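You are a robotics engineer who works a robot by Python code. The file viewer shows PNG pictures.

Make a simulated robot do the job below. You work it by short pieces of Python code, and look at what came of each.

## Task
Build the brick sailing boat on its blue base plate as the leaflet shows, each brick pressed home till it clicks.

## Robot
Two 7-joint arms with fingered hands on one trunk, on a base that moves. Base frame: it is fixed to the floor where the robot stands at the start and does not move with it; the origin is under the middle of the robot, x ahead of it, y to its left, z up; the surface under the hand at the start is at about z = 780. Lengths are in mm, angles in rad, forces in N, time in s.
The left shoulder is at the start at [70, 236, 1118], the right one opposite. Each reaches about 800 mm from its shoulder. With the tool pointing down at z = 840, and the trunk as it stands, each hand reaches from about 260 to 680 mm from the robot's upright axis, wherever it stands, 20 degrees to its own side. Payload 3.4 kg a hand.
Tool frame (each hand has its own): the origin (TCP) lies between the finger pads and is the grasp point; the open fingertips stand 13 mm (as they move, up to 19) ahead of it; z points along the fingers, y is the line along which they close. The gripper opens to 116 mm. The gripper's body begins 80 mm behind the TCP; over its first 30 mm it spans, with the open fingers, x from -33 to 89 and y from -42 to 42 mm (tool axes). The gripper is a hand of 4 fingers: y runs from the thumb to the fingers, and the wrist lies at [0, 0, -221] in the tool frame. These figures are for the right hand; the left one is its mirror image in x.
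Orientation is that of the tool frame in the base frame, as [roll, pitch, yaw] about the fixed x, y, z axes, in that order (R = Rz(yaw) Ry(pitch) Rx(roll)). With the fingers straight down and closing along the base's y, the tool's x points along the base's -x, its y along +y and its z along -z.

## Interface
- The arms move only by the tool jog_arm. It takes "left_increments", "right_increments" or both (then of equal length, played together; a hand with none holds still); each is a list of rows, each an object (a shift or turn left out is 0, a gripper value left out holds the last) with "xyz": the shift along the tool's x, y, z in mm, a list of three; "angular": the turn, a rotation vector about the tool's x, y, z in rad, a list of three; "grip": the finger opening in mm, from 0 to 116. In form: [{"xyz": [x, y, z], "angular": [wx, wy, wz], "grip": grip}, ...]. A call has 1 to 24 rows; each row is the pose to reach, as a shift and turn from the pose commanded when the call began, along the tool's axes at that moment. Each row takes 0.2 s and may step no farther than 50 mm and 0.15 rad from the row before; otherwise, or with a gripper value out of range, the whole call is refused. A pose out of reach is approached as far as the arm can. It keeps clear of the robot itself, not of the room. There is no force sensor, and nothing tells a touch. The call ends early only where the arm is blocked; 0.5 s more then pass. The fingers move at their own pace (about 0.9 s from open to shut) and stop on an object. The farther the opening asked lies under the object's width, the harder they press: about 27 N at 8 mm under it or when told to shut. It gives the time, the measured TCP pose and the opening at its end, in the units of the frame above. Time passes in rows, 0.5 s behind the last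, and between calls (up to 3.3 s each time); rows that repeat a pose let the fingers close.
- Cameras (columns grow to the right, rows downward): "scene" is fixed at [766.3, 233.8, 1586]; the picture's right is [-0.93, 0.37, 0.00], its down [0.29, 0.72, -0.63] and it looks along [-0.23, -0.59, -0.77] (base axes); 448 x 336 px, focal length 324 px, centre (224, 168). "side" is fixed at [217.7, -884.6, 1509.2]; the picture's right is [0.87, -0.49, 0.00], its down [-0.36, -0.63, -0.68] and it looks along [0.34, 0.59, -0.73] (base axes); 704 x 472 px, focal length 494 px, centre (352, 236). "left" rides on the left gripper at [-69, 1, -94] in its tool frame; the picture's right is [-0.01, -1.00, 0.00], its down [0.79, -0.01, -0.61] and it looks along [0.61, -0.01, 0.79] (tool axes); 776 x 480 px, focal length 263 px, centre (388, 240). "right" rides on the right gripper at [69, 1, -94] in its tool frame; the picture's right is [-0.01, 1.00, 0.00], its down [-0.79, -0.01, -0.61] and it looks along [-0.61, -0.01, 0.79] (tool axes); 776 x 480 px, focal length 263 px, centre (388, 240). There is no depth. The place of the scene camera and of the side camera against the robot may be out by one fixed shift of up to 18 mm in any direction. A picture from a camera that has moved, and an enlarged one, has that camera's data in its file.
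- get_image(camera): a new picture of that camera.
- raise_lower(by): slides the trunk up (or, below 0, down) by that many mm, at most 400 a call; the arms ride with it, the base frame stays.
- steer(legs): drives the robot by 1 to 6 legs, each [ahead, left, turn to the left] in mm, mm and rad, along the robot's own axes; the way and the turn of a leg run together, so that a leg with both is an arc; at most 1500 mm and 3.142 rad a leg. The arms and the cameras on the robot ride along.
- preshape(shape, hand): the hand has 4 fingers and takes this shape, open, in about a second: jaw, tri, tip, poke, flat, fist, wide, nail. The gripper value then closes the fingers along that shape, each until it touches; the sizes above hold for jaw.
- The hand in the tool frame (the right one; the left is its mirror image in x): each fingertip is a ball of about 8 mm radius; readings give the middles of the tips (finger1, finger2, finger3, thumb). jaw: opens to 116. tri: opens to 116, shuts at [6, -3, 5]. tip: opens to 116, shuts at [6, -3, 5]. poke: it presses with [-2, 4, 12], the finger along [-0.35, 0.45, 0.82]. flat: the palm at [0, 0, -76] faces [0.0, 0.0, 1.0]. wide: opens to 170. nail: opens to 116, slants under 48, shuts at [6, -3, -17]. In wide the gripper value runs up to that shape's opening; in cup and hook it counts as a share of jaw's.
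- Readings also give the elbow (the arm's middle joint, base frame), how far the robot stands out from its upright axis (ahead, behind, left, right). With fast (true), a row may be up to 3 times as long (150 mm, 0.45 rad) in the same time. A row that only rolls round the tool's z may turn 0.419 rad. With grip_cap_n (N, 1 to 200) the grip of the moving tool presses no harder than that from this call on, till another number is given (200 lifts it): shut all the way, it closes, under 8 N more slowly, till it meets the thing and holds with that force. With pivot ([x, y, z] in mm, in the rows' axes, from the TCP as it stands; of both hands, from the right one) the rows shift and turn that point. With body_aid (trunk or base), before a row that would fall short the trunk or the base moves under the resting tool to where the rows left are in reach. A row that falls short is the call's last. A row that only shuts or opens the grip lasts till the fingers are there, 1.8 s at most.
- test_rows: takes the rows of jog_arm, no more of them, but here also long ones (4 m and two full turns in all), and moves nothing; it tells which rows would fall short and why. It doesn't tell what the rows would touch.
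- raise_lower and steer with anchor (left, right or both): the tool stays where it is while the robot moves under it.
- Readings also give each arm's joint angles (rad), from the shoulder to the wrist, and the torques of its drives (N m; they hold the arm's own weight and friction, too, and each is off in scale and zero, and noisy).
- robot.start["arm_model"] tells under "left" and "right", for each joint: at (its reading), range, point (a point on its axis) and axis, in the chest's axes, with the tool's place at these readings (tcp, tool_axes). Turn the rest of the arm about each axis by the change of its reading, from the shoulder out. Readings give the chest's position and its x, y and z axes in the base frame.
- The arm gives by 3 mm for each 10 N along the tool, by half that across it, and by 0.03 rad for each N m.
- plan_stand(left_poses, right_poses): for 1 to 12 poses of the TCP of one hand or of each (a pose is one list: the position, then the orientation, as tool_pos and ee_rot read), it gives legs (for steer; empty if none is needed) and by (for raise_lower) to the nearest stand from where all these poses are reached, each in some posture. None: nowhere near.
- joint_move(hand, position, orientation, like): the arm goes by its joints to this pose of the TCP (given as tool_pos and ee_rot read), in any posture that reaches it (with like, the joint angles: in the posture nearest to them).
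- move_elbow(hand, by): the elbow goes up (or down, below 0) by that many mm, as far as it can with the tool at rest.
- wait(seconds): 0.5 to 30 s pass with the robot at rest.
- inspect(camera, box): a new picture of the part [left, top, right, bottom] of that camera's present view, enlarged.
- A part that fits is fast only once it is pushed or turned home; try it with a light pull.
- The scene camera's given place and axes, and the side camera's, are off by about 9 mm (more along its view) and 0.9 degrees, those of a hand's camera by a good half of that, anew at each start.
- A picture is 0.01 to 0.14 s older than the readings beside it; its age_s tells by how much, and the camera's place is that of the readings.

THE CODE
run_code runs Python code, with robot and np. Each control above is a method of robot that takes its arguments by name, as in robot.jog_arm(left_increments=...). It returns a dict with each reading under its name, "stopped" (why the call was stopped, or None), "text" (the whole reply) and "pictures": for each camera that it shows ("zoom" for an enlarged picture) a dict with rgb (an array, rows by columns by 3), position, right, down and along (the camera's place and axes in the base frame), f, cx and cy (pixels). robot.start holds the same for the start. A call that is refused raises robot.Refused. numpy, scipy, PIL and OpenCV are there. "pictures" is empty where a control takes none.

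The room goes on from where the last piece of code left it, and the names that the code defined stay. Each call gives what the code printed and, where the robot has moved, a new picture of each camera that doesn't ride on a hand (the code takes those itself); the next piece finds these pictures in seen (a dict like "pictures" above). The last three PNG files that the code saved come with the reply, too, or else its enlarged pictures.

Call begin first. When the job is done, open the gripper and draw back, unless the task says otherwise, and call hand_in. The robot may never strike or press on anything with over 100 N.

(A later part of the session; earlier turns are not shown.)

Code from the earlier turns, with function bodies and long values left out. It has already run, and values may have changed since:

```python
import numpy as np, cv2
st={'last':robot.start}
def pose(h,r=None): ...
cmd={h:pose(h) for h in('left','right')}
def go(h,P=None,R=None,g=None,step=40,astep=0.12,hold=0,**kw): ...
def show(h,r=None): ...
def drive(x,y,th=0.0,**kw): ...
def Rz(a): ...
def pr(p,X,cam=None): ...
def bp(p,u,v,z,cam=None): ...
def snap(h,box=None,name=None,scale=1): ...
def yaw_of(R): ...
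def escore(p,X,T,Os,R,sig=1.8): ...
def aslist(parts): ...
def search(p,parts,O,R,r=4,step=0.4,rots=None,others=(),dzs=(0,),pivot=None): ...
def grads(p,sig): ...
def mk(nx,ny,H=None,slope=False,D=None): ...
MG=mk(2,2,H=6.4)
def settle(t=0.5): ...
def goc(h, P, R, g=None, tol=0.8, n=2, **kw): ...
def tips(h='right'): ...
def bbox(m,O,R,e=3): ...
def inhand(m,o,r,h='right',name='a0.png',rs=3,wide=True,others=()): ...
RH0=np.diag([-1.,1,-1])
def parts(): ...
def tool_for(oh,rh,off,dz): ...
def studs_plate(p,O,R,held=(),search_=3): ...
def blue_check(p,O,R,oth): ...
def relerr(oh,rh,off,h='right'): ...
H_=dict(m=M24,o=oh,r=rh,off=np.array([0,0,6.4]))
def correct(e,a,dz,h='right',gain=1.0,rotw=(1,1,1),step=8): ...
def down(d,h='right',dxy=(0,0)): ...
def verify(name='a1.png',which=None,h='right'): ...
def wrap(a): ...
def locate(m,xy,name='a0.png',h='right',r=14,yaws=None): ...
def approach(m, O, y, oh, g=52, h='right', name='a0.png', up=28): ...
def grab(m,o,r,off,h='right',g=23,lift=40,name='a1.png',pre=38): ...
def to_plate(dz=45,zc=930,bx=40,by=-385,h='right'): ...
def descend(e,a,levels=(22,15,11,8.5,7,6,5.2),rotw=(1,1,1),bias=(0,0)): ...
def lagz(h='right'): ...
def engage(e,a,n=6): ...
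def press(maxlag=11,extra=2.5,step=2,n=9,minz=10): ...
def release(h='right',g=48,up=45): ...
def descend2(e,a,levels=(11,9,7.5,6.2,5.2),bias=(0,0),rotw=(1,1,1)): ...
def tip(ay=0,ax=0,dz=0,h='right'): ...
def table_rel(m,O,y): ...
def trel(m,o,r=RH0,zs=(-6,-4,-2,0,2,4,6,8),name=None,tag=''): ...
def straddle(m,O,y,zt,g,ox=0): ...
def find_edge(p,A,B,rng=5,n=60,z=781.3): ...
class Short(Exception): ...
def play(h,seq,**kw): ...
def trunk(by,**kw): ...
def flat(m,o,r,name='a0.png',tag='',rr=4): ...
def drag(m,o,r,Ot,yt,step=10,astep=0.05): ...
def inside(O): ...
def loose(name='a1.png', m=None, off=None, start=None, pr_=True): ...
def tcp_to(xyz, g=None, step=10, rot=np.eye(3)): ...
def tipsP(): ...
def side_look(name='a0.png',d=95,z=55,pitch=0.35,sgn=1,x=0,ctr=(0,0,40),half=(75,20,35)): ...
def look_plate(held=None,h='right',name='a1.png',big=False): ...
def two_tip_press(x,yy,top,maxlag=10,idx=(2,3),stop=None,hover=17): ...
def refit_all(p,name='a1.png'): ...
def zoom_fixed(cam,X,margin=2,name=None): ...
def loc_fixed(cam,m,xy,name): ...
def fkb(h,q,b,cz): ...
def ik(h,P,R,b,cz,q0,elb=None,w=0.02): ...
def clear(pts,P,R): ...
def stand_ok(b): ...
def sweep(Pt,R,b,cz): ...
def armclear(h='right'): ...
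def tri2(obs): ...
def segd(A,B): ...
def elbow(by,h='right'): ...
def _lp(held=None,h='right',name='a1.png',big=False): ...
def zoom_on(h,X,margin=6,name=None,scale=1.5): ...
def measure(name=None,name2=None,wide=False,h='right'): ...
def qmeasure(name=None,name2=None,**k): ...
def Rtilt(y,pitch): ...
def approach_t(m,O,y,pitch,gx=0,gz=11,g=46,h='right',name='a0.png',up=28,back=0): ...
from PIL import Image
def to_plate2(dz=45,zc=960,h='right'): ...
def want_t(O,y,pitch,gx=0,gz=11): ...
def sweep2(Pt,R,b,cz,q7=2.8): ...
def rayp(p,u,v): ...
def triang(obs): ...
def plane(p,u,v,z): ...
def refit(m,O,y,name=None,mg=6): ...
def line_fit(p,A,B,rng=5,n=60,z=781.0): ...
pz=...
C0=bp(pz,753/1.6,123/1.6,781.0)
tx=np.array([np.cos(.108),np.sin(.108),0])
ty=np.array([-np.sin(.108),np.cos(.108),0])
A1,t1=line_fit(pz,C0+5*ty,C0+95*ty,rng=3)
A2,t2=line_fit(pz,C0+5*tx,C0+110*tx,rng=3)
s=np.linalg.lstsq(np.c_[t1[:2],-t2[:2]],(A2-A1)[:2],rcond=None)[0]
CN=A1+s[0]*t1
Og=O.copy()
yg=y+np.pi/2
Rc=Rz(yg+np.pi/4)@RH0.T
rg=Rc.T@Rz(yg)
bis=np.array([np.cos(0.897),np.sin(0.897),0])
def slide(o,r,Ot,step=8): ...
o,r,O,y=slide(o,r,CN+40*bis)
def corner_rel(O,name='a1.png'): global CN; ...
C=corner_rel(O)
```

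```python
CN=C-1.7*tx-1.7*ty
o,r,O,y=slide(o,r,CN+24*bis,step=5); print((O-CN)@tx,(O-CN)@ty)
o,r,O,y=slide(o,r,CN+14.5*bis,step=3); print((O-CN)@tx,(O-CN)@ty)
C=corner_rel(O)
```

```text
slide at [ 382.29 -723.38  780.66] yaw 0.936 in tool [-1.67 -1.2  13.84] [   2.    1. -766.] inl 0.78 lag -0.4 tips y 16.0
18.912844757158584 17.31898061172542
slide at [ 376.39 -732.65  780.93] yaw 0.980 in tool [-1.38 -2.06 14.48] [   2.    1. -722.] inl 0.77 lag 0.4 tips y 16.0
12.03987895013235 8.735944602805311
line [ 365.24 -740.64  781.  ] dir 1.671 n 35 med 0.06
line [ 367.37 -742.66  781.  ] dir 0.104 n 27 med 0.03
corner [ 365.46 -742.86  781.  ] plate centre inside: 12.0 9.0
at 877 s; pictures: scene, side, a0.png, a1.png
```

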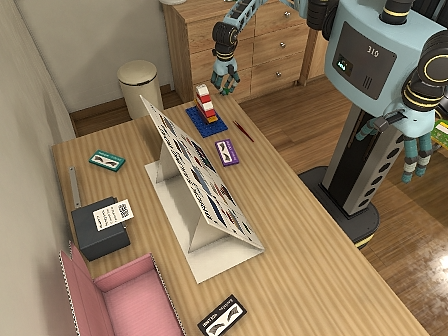

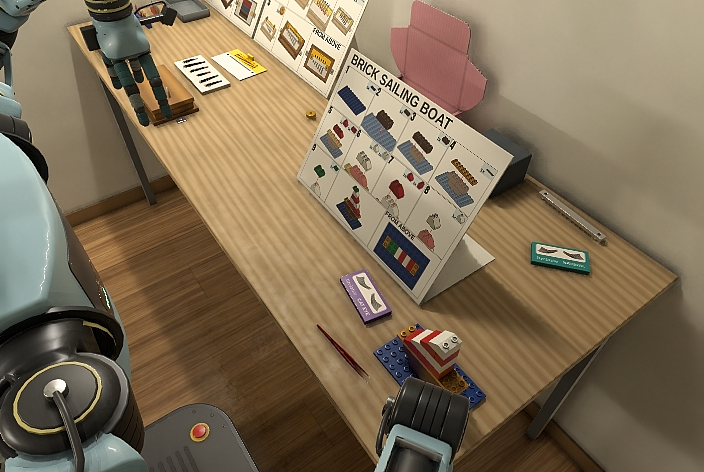

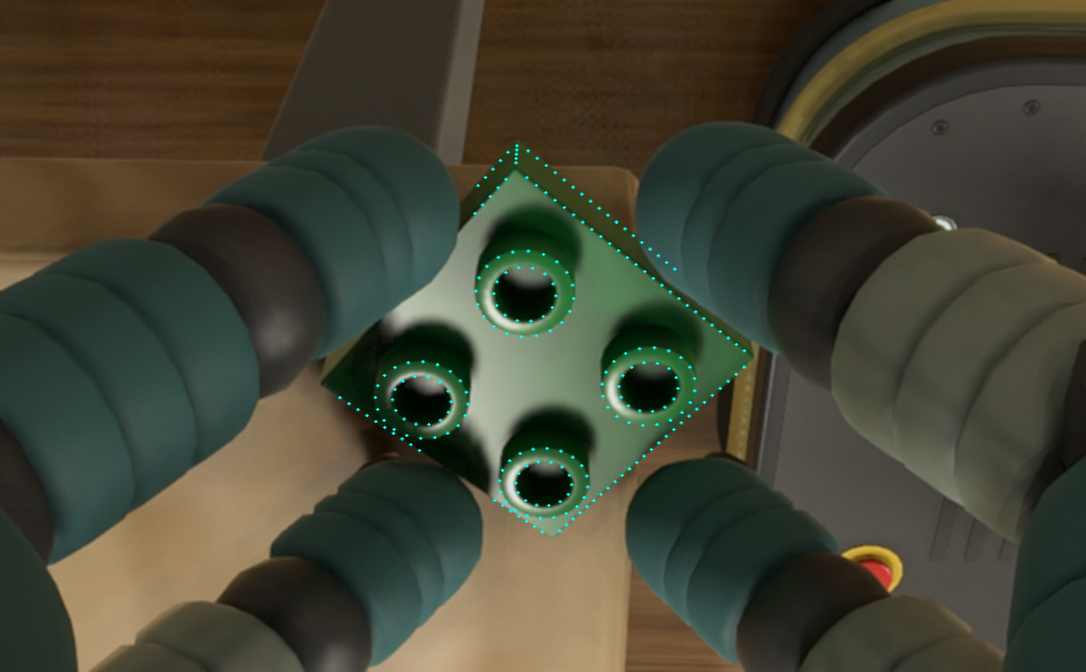

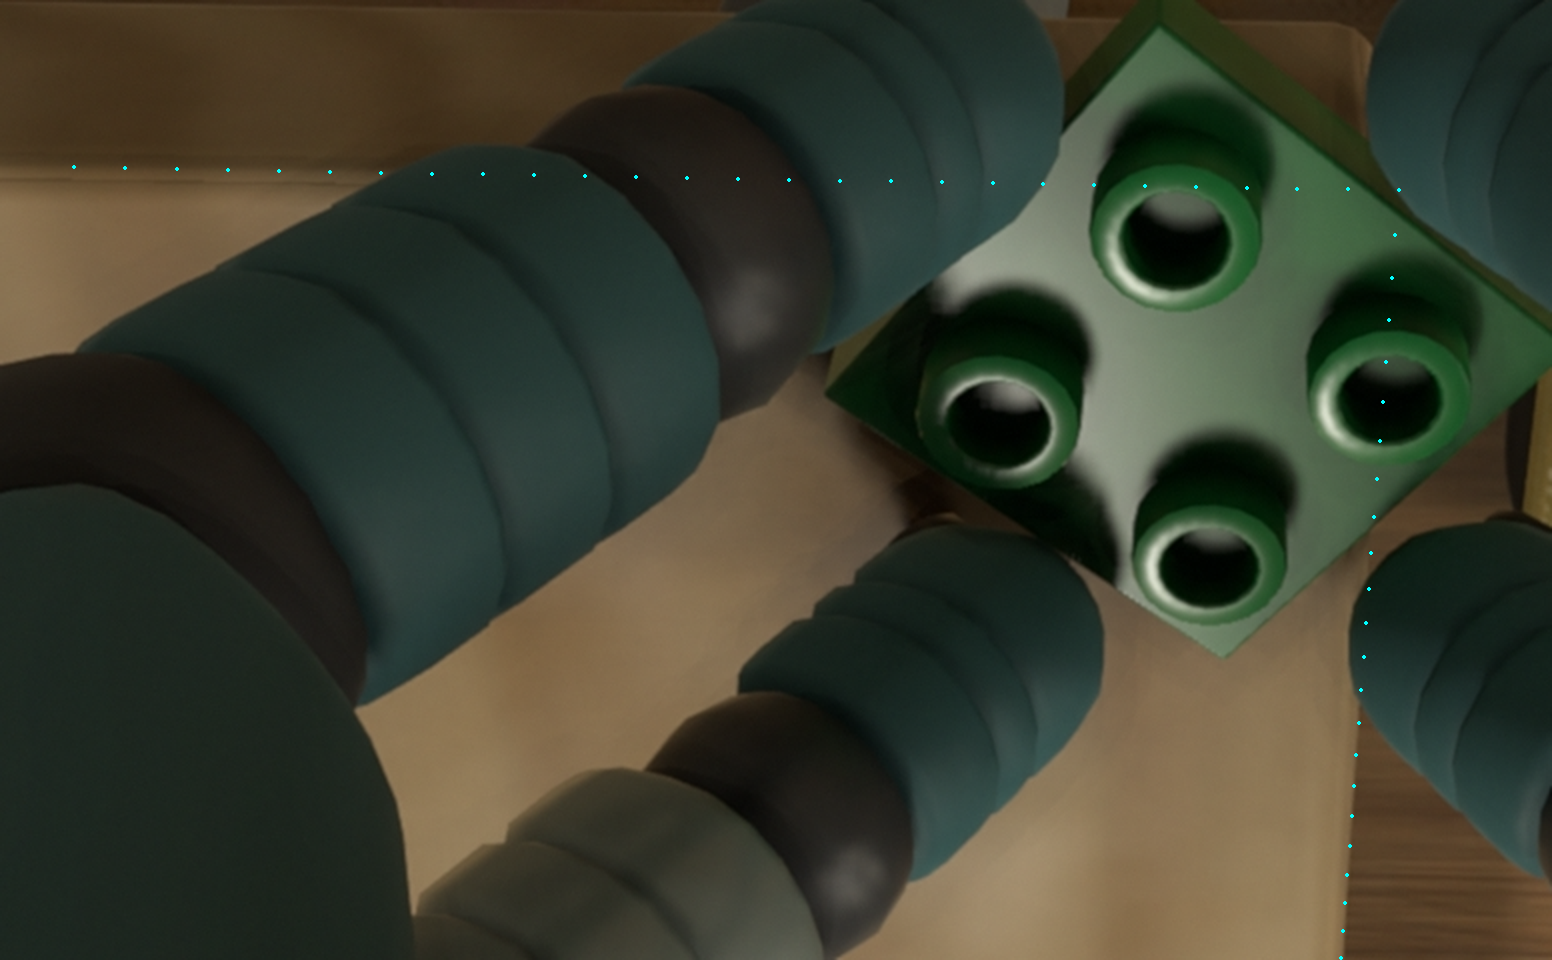

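```python
go('right',g=26,hold=1); go('right',g=40,hold=1); o,r,O,y=flat(MG,o,r,name=None)
go('right',cmd['right'][0]+[0,0,45],step=10,hold=1)
Og=O.copy(); Og[2]=781; yg=y+np.pi
Pw,Rw=want_t(Og,yg,0.0,gx=8,gz=3.2)
go('right',[Pw[0],Pw[1],845],Rtilt(2.9,0.0),g=50); goc('right',Pw+[0,0,35],Rw); show('right')
P,Rm=pose('right'); o,r,O,y=flat(MG,Rm.T@(Og-P),Rm.T@Rz(yg),name='a0.png'); tips('right')
snap('right',None,'a2.png',1);
```

```text
at [ 376.3  -732.98  781.14] yaw 0.983 in tool [-1.27 -1.99 14.16] [  -0.   -0. -719.] inl 0.81 lag 0.3 tips y 28.0
right P [ 362.1 -757.2  823.7] e [-3.141, 0.001, 0.983] open 48.9 dP(meas-cmd) [ 1.15 -1.72 -1.6 ] dR mrad [-0.5   1.05 -0.25] 
   q [1.319, 1.756, -1.497, 2.218, -1.639, 1.405, -1.981] elb [93.6, -893.8, 1100.5]
 at [ 375.44 -733.39  780.59] yaw -2.155 in tool [27.25 -2.08 43.08] [1. 1. 3.] inl 0.88 lag -1.6 tips y 32.8
   tips [[19.0, 31.9, 5.0], [-18.7, 32.8, 5.0], [-19.2, -33.2, 5.1], [18.9, -33.1, 5.2]] open 48.9
at 887 s; pictures: scene, side, a0.png, a2.png
```

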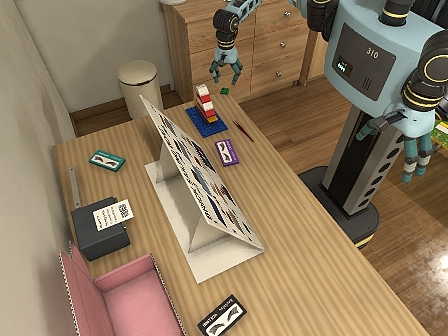

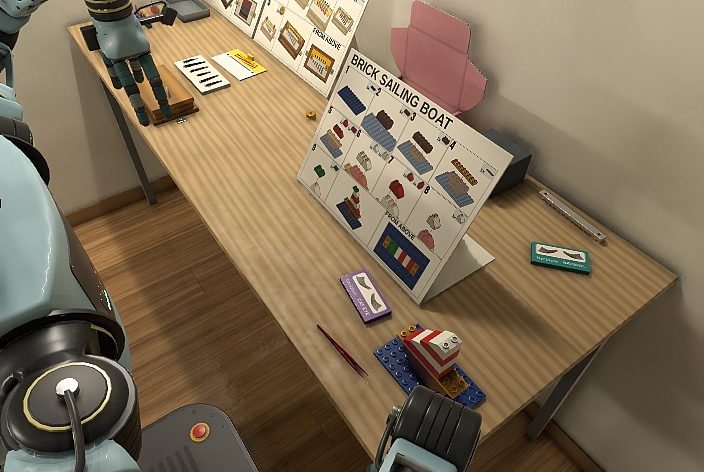

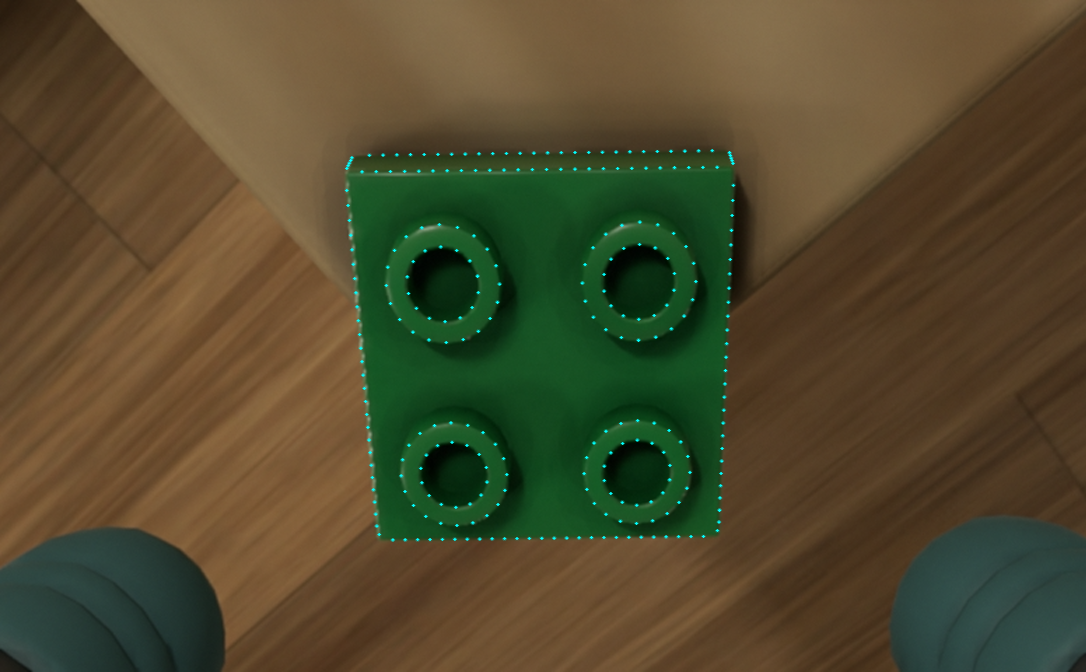

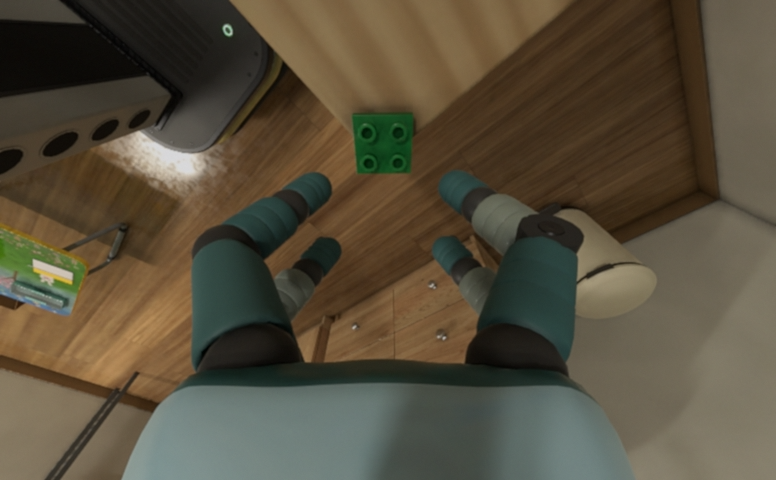

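```python
for zt,w in ((24,1),(14,0.8),(9.5,0.7),(7.7,0.6)):
    go('right',cmd['right'][0]+cmd['right'][1]@((o-[27,0,zt])*[w,w,1]),step=5,hold=1); o,r,O,y=flat(MG,np.array([27,0,zt]),r,name=None)
go('right',g=40,hold=1); o,r,O,y=flat(MG,o,r,name=None)
for i in range(3):
    d=o-[27,0,7.7]
    if abs(d[0])<0.9 and abs(d[1])<0.6 and abs(d[2])<0.7: break
    go('right',cmd['right'][0]+cmd['right'][1]@(d*0.6),step=3,hold=1); o,r,O,y=flat(MG,o,r,name=None)
o,r,O,y=flat(MG,o,r,name='a0.png'); tips('right')
```

```text
at [ 374.54 -731.31  781.16] yaw -2.154 in tool [26.8   0.47 24.21] [3. 1. 3.] inl 0.93 lag -0.8 tips y 32.8
 at [ 374.85 -731.92  780.97] yaw -2.155 in tool [26.56 -0.32 15.  ] [1. 1. 4.] inl 0.93 lag -0.0 tips y 32.8
 at [ 376.15 -731.35  781.07] yaw -2.155 in tool [27.25  0.07  9.5 ] [3. 1. 4.] inl 0.96 lag 0.1 tips y 32.8
 at [ 375.01 -731.9   781.59] yaw -2.155 in tool [26.14  0.64  7.58] [3. 1. 3.] inl 0.95 lag 0.5 tips y 32.8
 at [ 372.92 -729.84  781.74] yaw -2.178 in tool [26.81 -2.09  7.24] [  1.   1. -19.] inl 0.95 lag 0.3 tips y 28.2
 at [ 372.74 -730.85  781.61] yaw -2.179 in tool [26.83 -1.12  7.66] [  1.   1. -20.] inl 0.96 lag 0.3 tips y 27.6
 at [ 372.85 -730.92  781.55] yaw -2.178 in tool [26.9  -0.91  7.73] [  1.   1. -19.] inl 0.97 lag 0.3 tips y 27.6
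 at [ 373.06 -730.04  780.62] yaw -2.177 in tool [27.8   0.    8.26] [  1.   1. -20.] inl 0.95 lag -0.1 tips y 27.6
 at [ 373.06 -730.04  780.63] yaw -2.177 in tool [27.8  -0.    8.24] [  1.   1. -20.] inl 0.96 lag -0.1 tips y 27.6
   tips [[19.0, 28.0, 5.2], [-19.2, 27.7, 5.3], [-19.1, -26.7, 5.2], [19.1, -27.9, 5.3]] open 39.8
at 893 s; pictures: scene, side, a0.png
```

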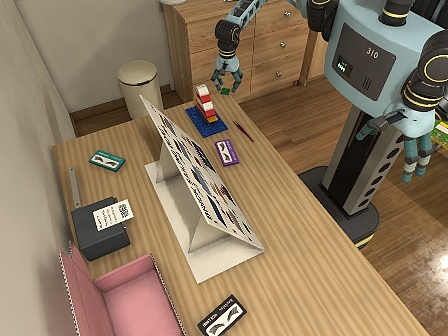

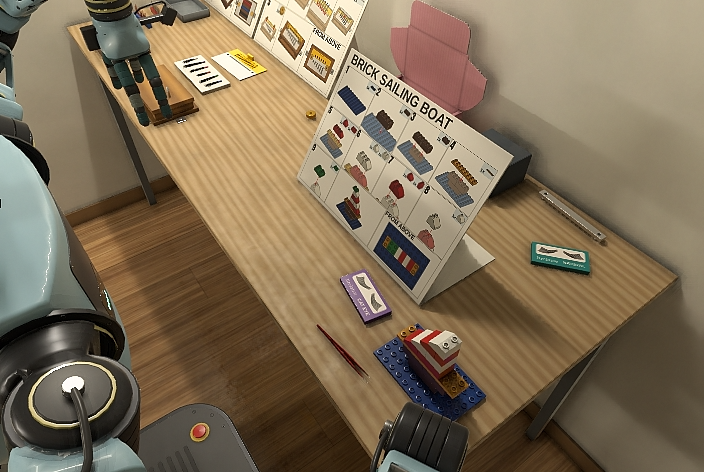

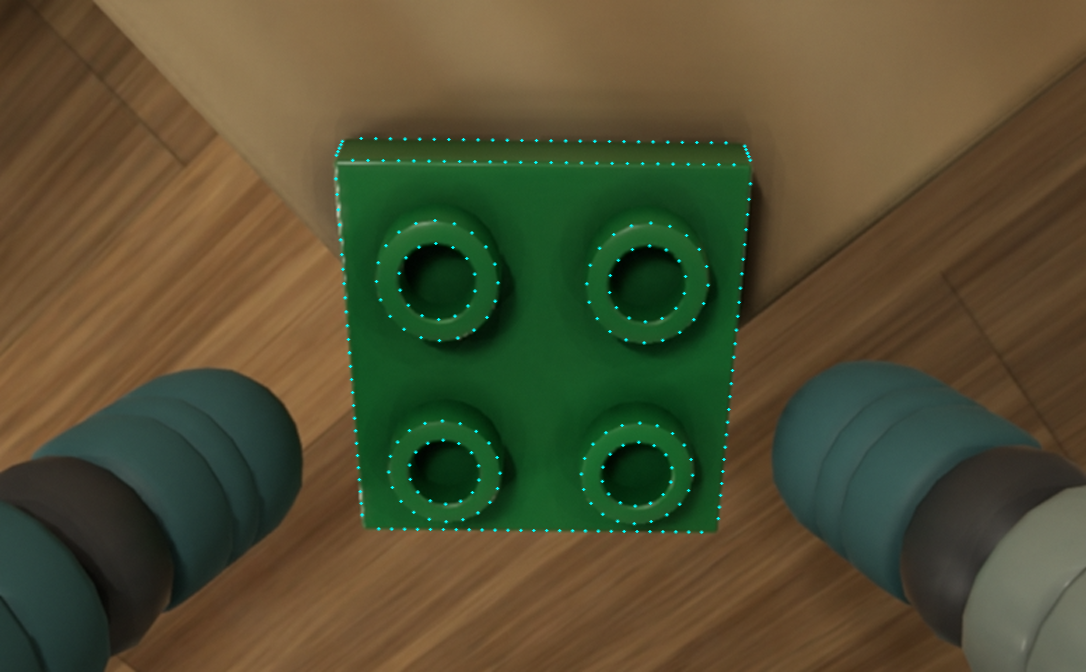

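```python
go('right',g=10,hold=3,grip_cap_n=5); tips('right')
o,r=trel(MG,o,r,zs=(-2,-1,0,1,2),name='a0.png',tag='light')
```

```text
tips [[19.5, 23.3, 6.1], [-19.3, 10.3, 1.7], [-18.9, -9.9, 2.6], [18.7, -19.7, 5.1]] open 19.1
light in tool [28.    1.02  8.32] [ -1.  10. -11.] inl 0.96 z 780.7 lag 0.1 tips y 15.8 z 3.9 open 19.1
at 895 s; pictures: scene, side, a0.png
```

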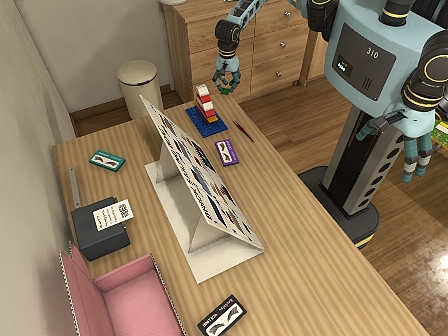

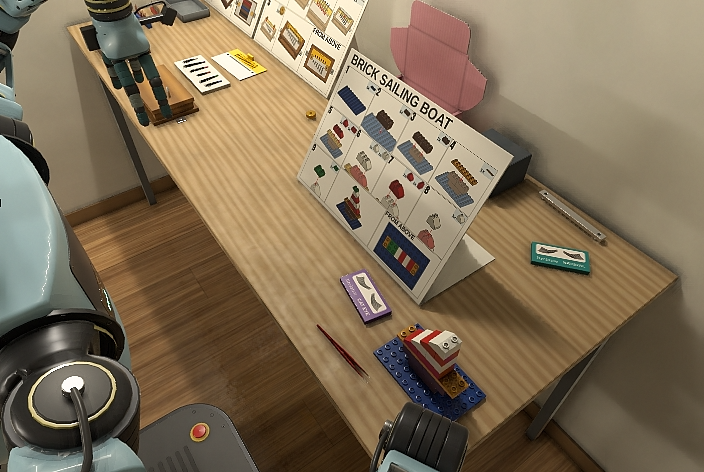

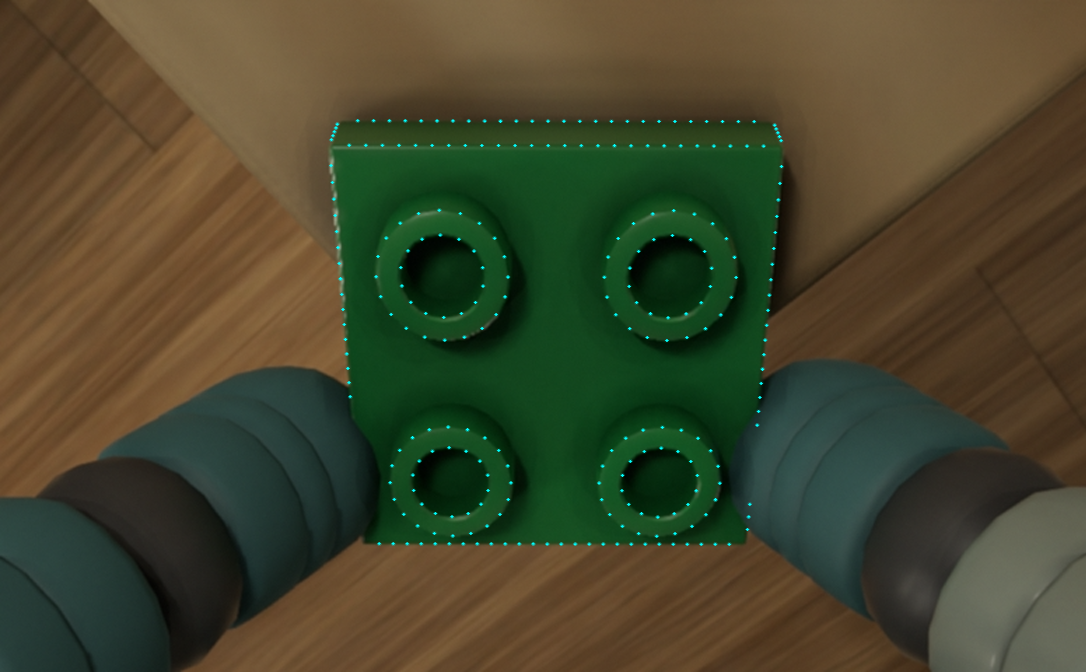

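```python
go('right',cmd['right'][0]+[0,0,10],step=3,hold=1); o,r=trel(MG,o,r,zs=(-10,-8,-6,-4,-2,0,2,4,6,8,10),tag='lifted')
if abs(o[2]-8.3)<2:
    go('right',cmd['right'][0]+30*bis,step=10,hold=1)
    for cap in (10,18,200):
        go('right',g=10,hold=3,grip_cap_n=cap); o,r=trel(MG,o,r,zs=(-2,-1,0,1,2),name='a0.png',tag='cap %d'%cap); tips('right')
        tz=np.array(st['last']['right_fingertips'])[[0,3],2]
        if (o[2]-tz).max()>5.4 or (o[2]-tz).min()<1: break
```

```text
lifted in tool [27.88  1.2   8.75] [ -6. -10. -11.] inl 0.93 z 789.6 lag -0.6 tips y 15.5 z 3.9 open 18.6
cap 10 in tool [27.88  0.8   8.42] [  2. -11.  -9.] inl 0.91 z 790.2 lag -0.4 tips y 13.6 z 3.1 open 18.5
   tips [[18.5, 22.1, 5.1], [-18.5, 7.2, 1.3], [-18.5, -5.2, 0.9], [18.7, -19.7, 5.1]] open 18.5
cap 18 in tool [27.95  0.96  8.03] [-14. -10.  -8.] inl 0.93 z 790.5 lag -0.4 tips y 13.0 z 2.5 open 18.8
   tips [[18.5, 22.1, 5.1], [-19.8, 6.2, -0.7], [-18.6, -4.8, 0.5], [18.9, -18.9, 5.2]] open 18.8
cap 200 in tool [27.9   1.25  7.87] [-23. -13.  -7.] inl 0.93 z 790.6 lag -0.5 tips y 12.4 z 2.4 open 19.3
   tips [[18.5, 22.1, 5.1], [-18.8, 5.1, -0.3], [-18.6, -4.8, 0.5], [18.8, -17.8, 4.3]] open 19.3
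at 900 s; pictures: scene, side, a0.png
```

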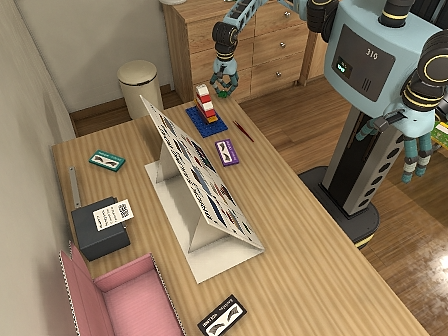

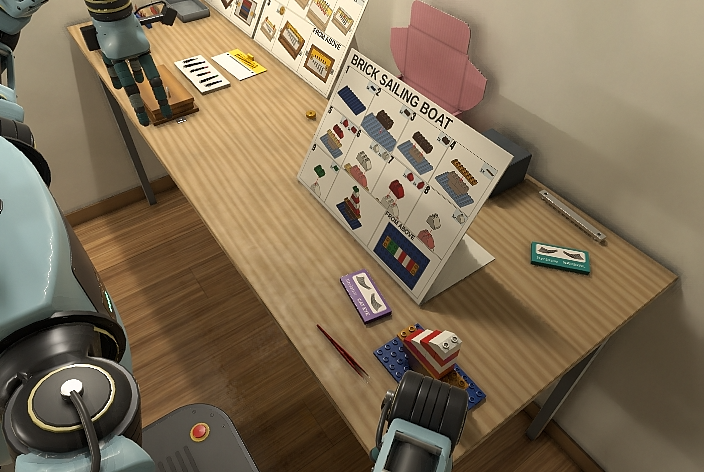

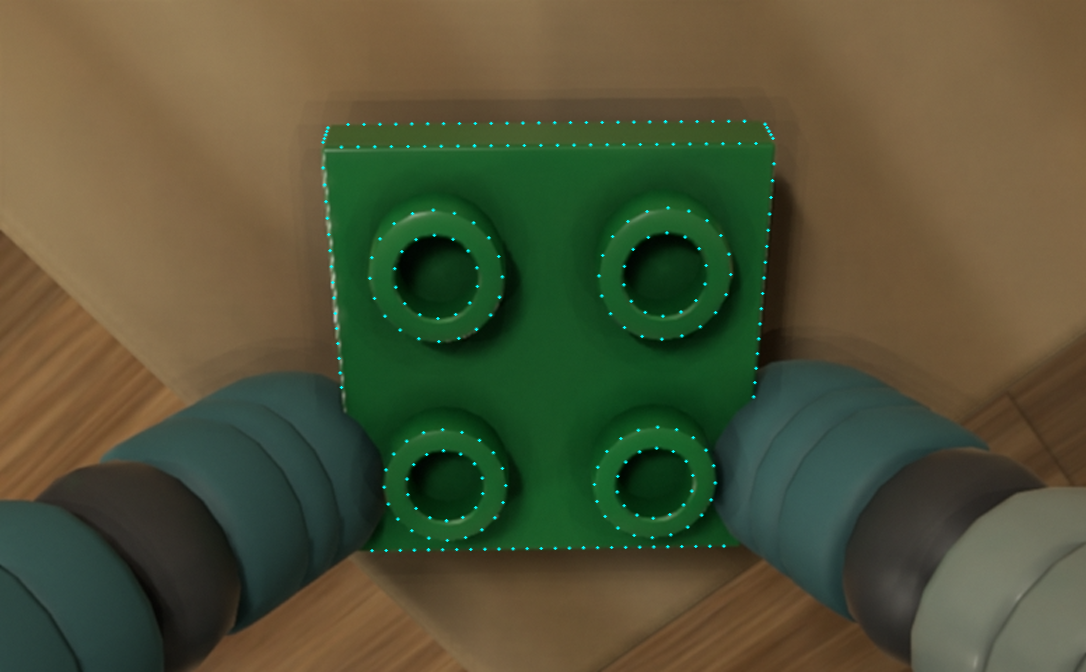

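```python
H_.update(m=MG,o=o,r=r,off=np.array([-32,0,128.]))
go('right',cmd['right'][0]+[0,0,170],step=25,hold=1)
for yy in (3.3,2.5,1.68):
    Rt=Rtilt(yy,0.0); go('right',np.array([420,-685,975.])-Rt@H_['o'],Rt)
show('right')
drive(40,-385,0.2); show('right')
e,a=to_plate2(40,985)
snap('right',None,'a2.png',1);
```

```text
right P [ 418.1 -657.1  983. ] e [-3.138, -0.002, -1.462] open 19.3 dP(meas-cmd) [-0.1   0.03  0.13] dR mrad [-1.6  -3.79 -0.4 ] 
   q [1.504, 1.272, -1.124, 2.047, -1.41, 1.92, 0.789] elb [218.8, -859.1, 1094.7]
base [  34.7  -384.1     0.19]
right P [ 481.7 -606.4  983.2] e [-3.14, 0.002, -1.362] open 19.3 dP(meas-cmd) [0. 0. 0.] dR mrad [0. 0. 0.] 
   q [1.504, 1.276, -1.122, 2.046, -1.405, 1.918, 0.784] elb [306.2, -826.0, 1094.7]
right P [ 498.6 -611.   955.4] e [3.121, -0.008, -1.452] open 19.5 dP(meas-cmd) [ 1.93 -0.53 -0.26] dR mrad [ 4.34 -1.28  3.53] 
   q [1.452, 1.26, -1.161, 2.0, -1.47, 1.876, 0.827] elb [308.5, -824.0, 1089.4]
in hand [27.96  0.35  7.78] tilt/yaw mrad [ -7.63 -12.42  -2.82] {'n': 256, 'inl': 0.82, 'med': 0.044}
plate [ 497.84 -607.15  781.28] yaw 1.6788 tilt [-0.19 -3.03] studs 17 res 0.030 ring-edge diff [-0.14 -0.05 -0.24] {'n': 1631, 'inl': 0.47, 'med': 0.116}
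  REL pos [ 0.56 -0.21 38.67] rot mrad [13.49 -1.34  7.77]
at 911 s; pictures: scene, side, a0.png, a1.png, a2.png
```

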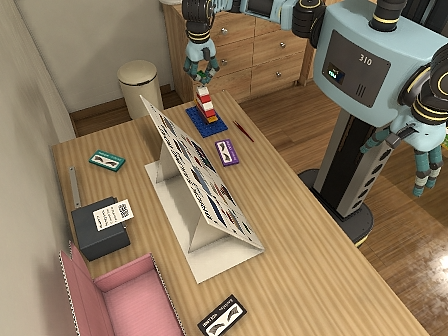

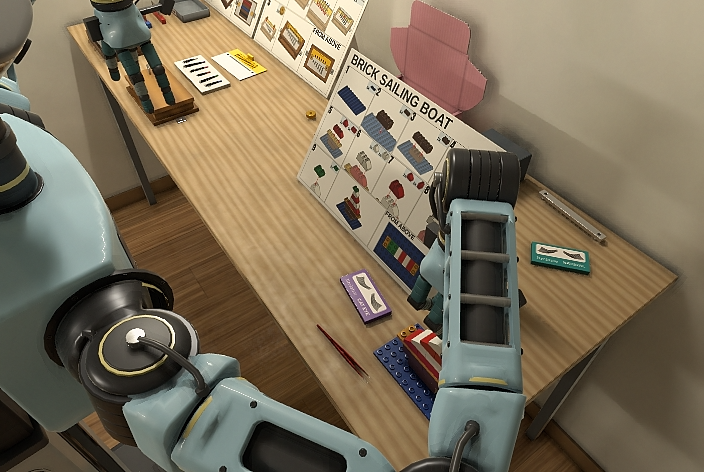

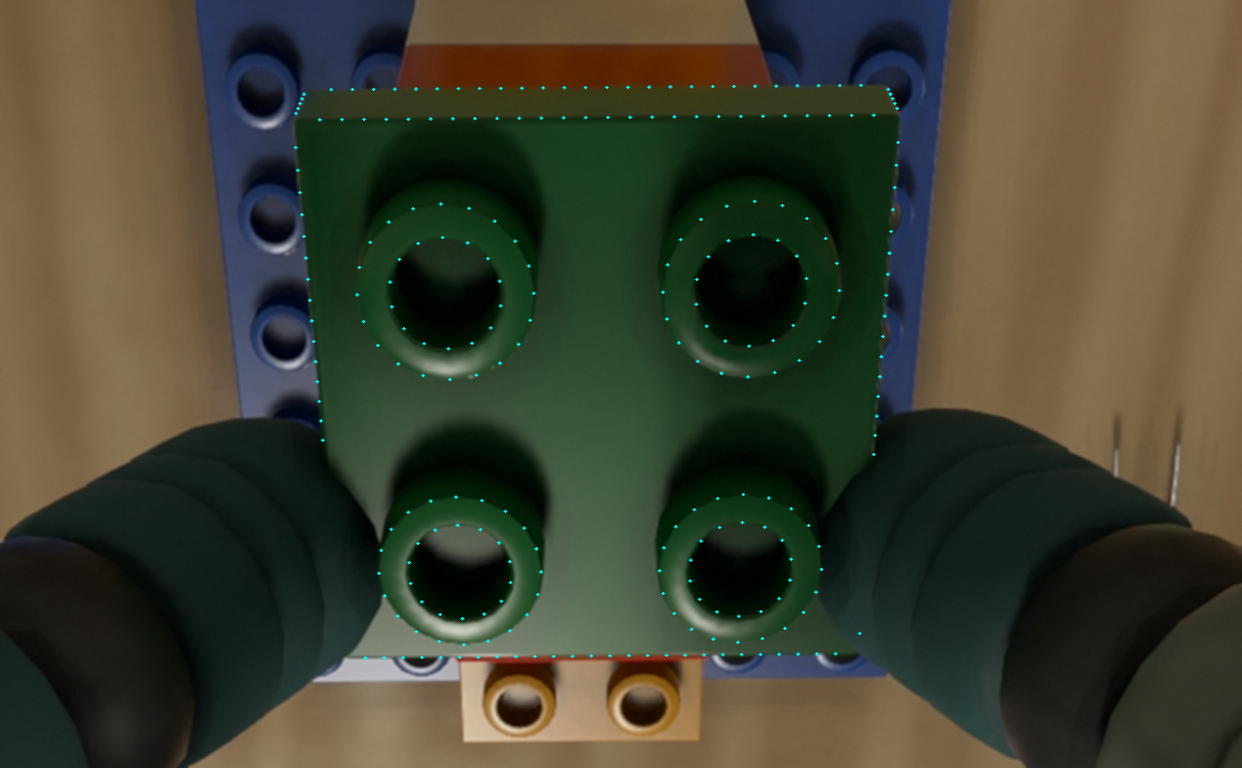

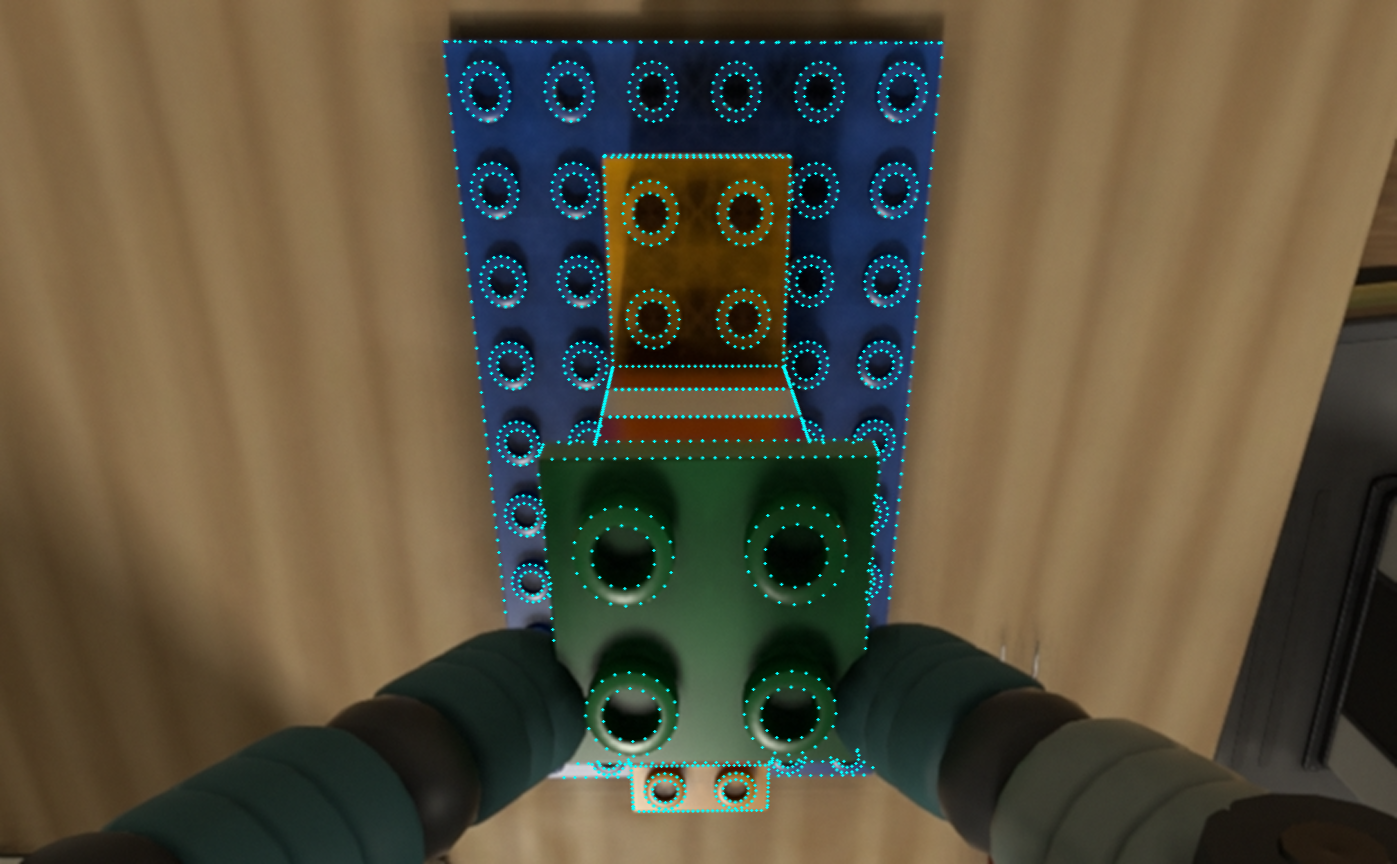

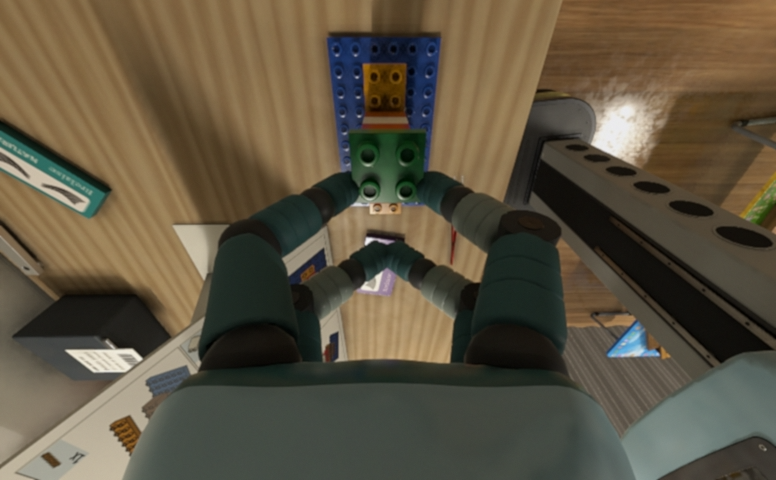

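```python
e,a=descend(e,a,levels=(22,15,11,8.5,7,6.2,5.5),bias=(-0.2,0))
e,a=qmeasure('a1.png','a0.png'); print(tipsP().round(1))
```

```text
rel [-0.57  0.17 21.23] rot [ 8.  4. -2.] | hand [27.99  0.26  7.7 ] [ -7. -12.  -4.] | lag -1.5 | plate [ 496.6 -606.8  781. ] inl ['0.52', '0.81'] | tq 7.44
rel [ 0.5  -0.35 15.71] rot [-5. -0. -2.] | hand [27.95  0.2   7.76] [ -8. -14.  -3.] | lag 0.6 | plate [ 498.1 -607.1  782.3] inl ['0.53', '0.85'] | tq 7.41
rel [ 0.28  0.07 10.67] rot [-5. -3. -3.] | hand [27.95  0.19  7.78] [ -8. -15.  -4.] | lag -0.8 | plate [ 496.5 -607.8  781.2] inl ['0.53', '0.84'] | tq 7.31
rel [-1.04  0.9   8.55] rot [-3. -4. -2.] | hand [27.95  0.2   7.78] [ -6. -15.  -4.] | lag 0.2 | plate [ 497.5 -606.4  782.1] inl ['0.53', '0.81'] | tq 7.11
rel [-0.52 -0.05  6.77] rot [-1. -2. -2.] | hand [27.96  0.21  7.79] [ -4. -13.  -3.] | lag -0.4 | plate [ 497.5 -605.7  781.7] inl ['0.53', '0.83'] | tq 7.24
rel [ 0.23 -0.11  6.23] rot [-3.  1. -2.] | hand [28.02  0.2   7.69] [ -5. -11.  -3.] | lag -0.7 | plate [ 498.5 -607.5  781.5] inl ['0.57', '0.82'] | tq 7.73
rel [-0.08  0.28  5.6 ] rot [-1. -1. -2.] | hand [27.96  0.21  7.8 ] [ -3. -13.  -3.] | lag -0.4 | plate [ 498.4 -607.5  781.5] inl ['0.54', '0.82'] | tq 7.65
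rel [-0.05  0.29  5.6 ] rot [-1. -1. -2.] | hand [27.95  0.21  7.81] [ -3. -13.  -3.] | lag -0.4 | plate [ 498.4 -607.5  781.5] inl ['0.53', '0.82'] | tq 7.65
[[-23.6  21.3 136.4]
 [ 14.8   5.2 141.2]
 [ 14.6  -4.7 140.3]
 [-22.8 -18.7 136.2]]
at 916 s; pictures: scene, side, a1.png, a0.png
```

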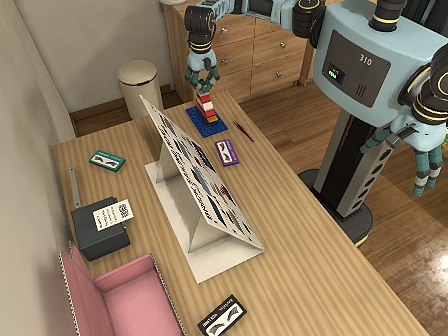

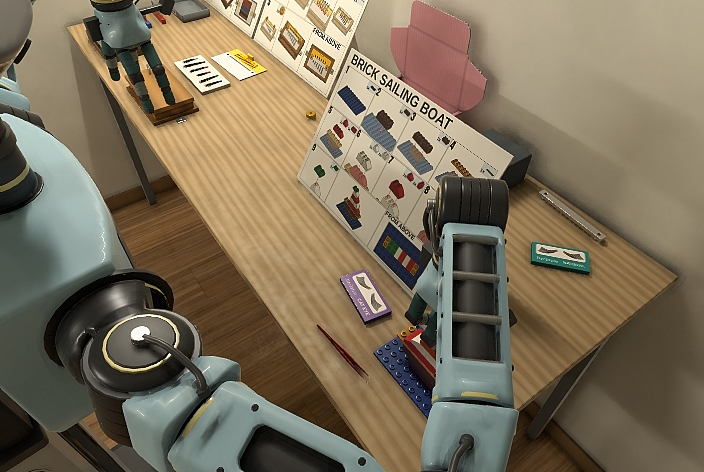

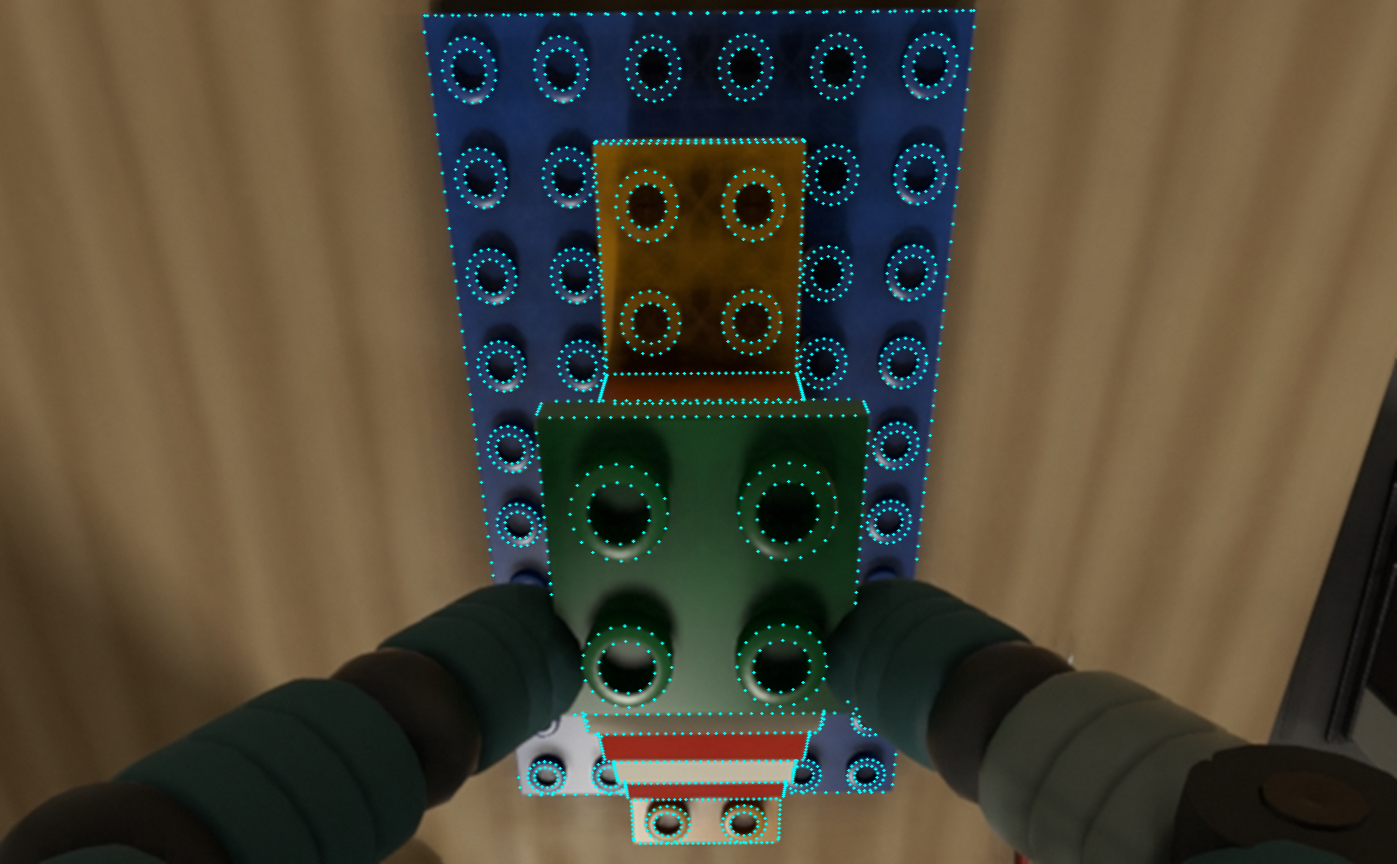

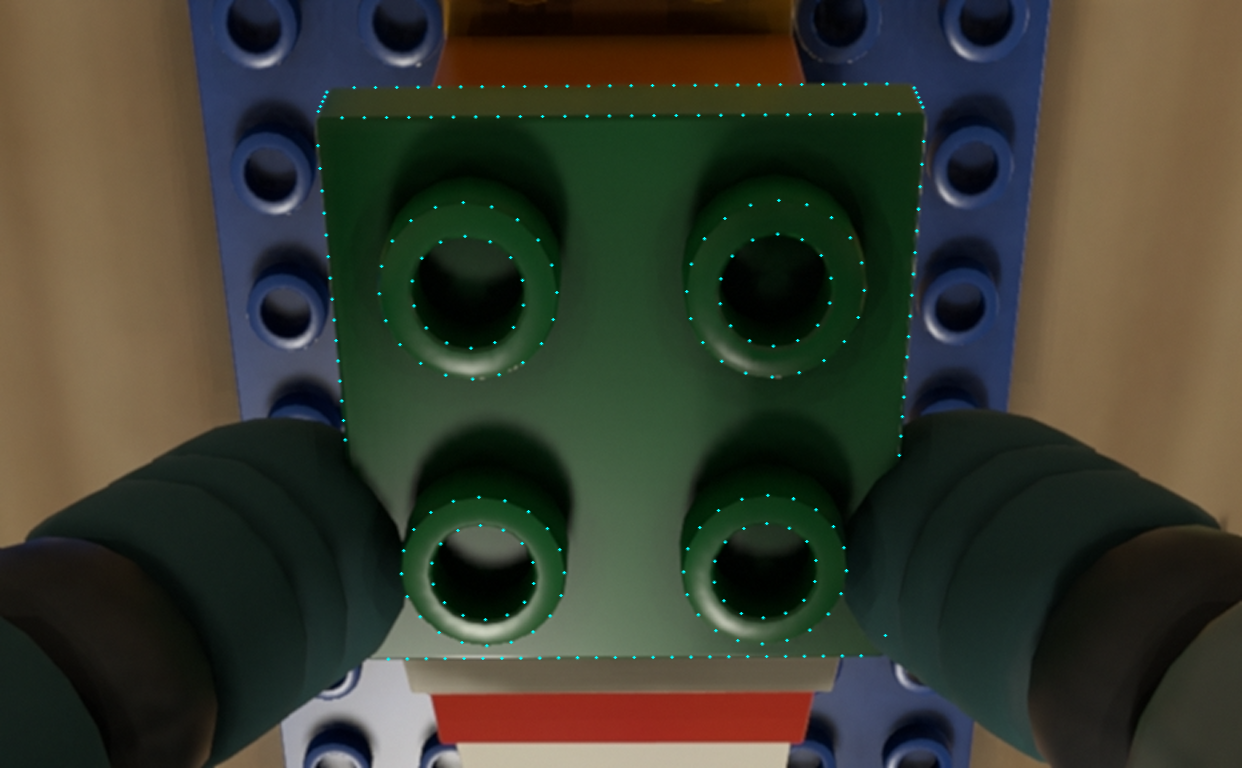

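```python
st['lag0']=lagz()
for i in range(4):
    down(0.8,dxy=-(e[:2]-[-0.15,0])*0.6); e,a=qmeasure()
    if e[2]-8*a[1]<3.7 or abs(a[1])>0.05: break
e,a=qmeasure('a1.png','a0.png')
```

```text
rel [-0.94 -0.27  5.  ] rot [-1. -1. -2.] | hand [27.97  0.2   7.76] [ -5. -13.  -3.] | lag -0.9 | plate [ 497.1 -606.7  780.9] inl ['0.55', '0.82'] | tq 7.25
rel [-0.03 -0.33  4.41] rot [-1. -1. -2.] | hand [27.97  0.21  7.77] [ -4. -13.  -3.] | lag -1.0 | plate [ 498.1 -607.   780.5] inl ['0.53', '0.82'] | tq 7.28
rel [-0.   -0.02  3.43] rot [-0. -2. -2.] | hand [27.93  0.16  7.67] [ -3. -14.  -3.] | lag -1.0 | plate [ 496.9 -607.3  780.8] inl ['0.54', '0.83'] | tq 6.82
rel [-0.05 -0.05  3.4 ] rot [ 1. -2. -2.] | hand [27.92  0.16  7.68] [ -2. -14.  -3.] | lag -1.0 | plate [ 496.9 -607.3  780.8] inl ['0.53', '0.82'] | tq 6.82
at 918 s; pictures: scene, side, a1.png, a0.png
```

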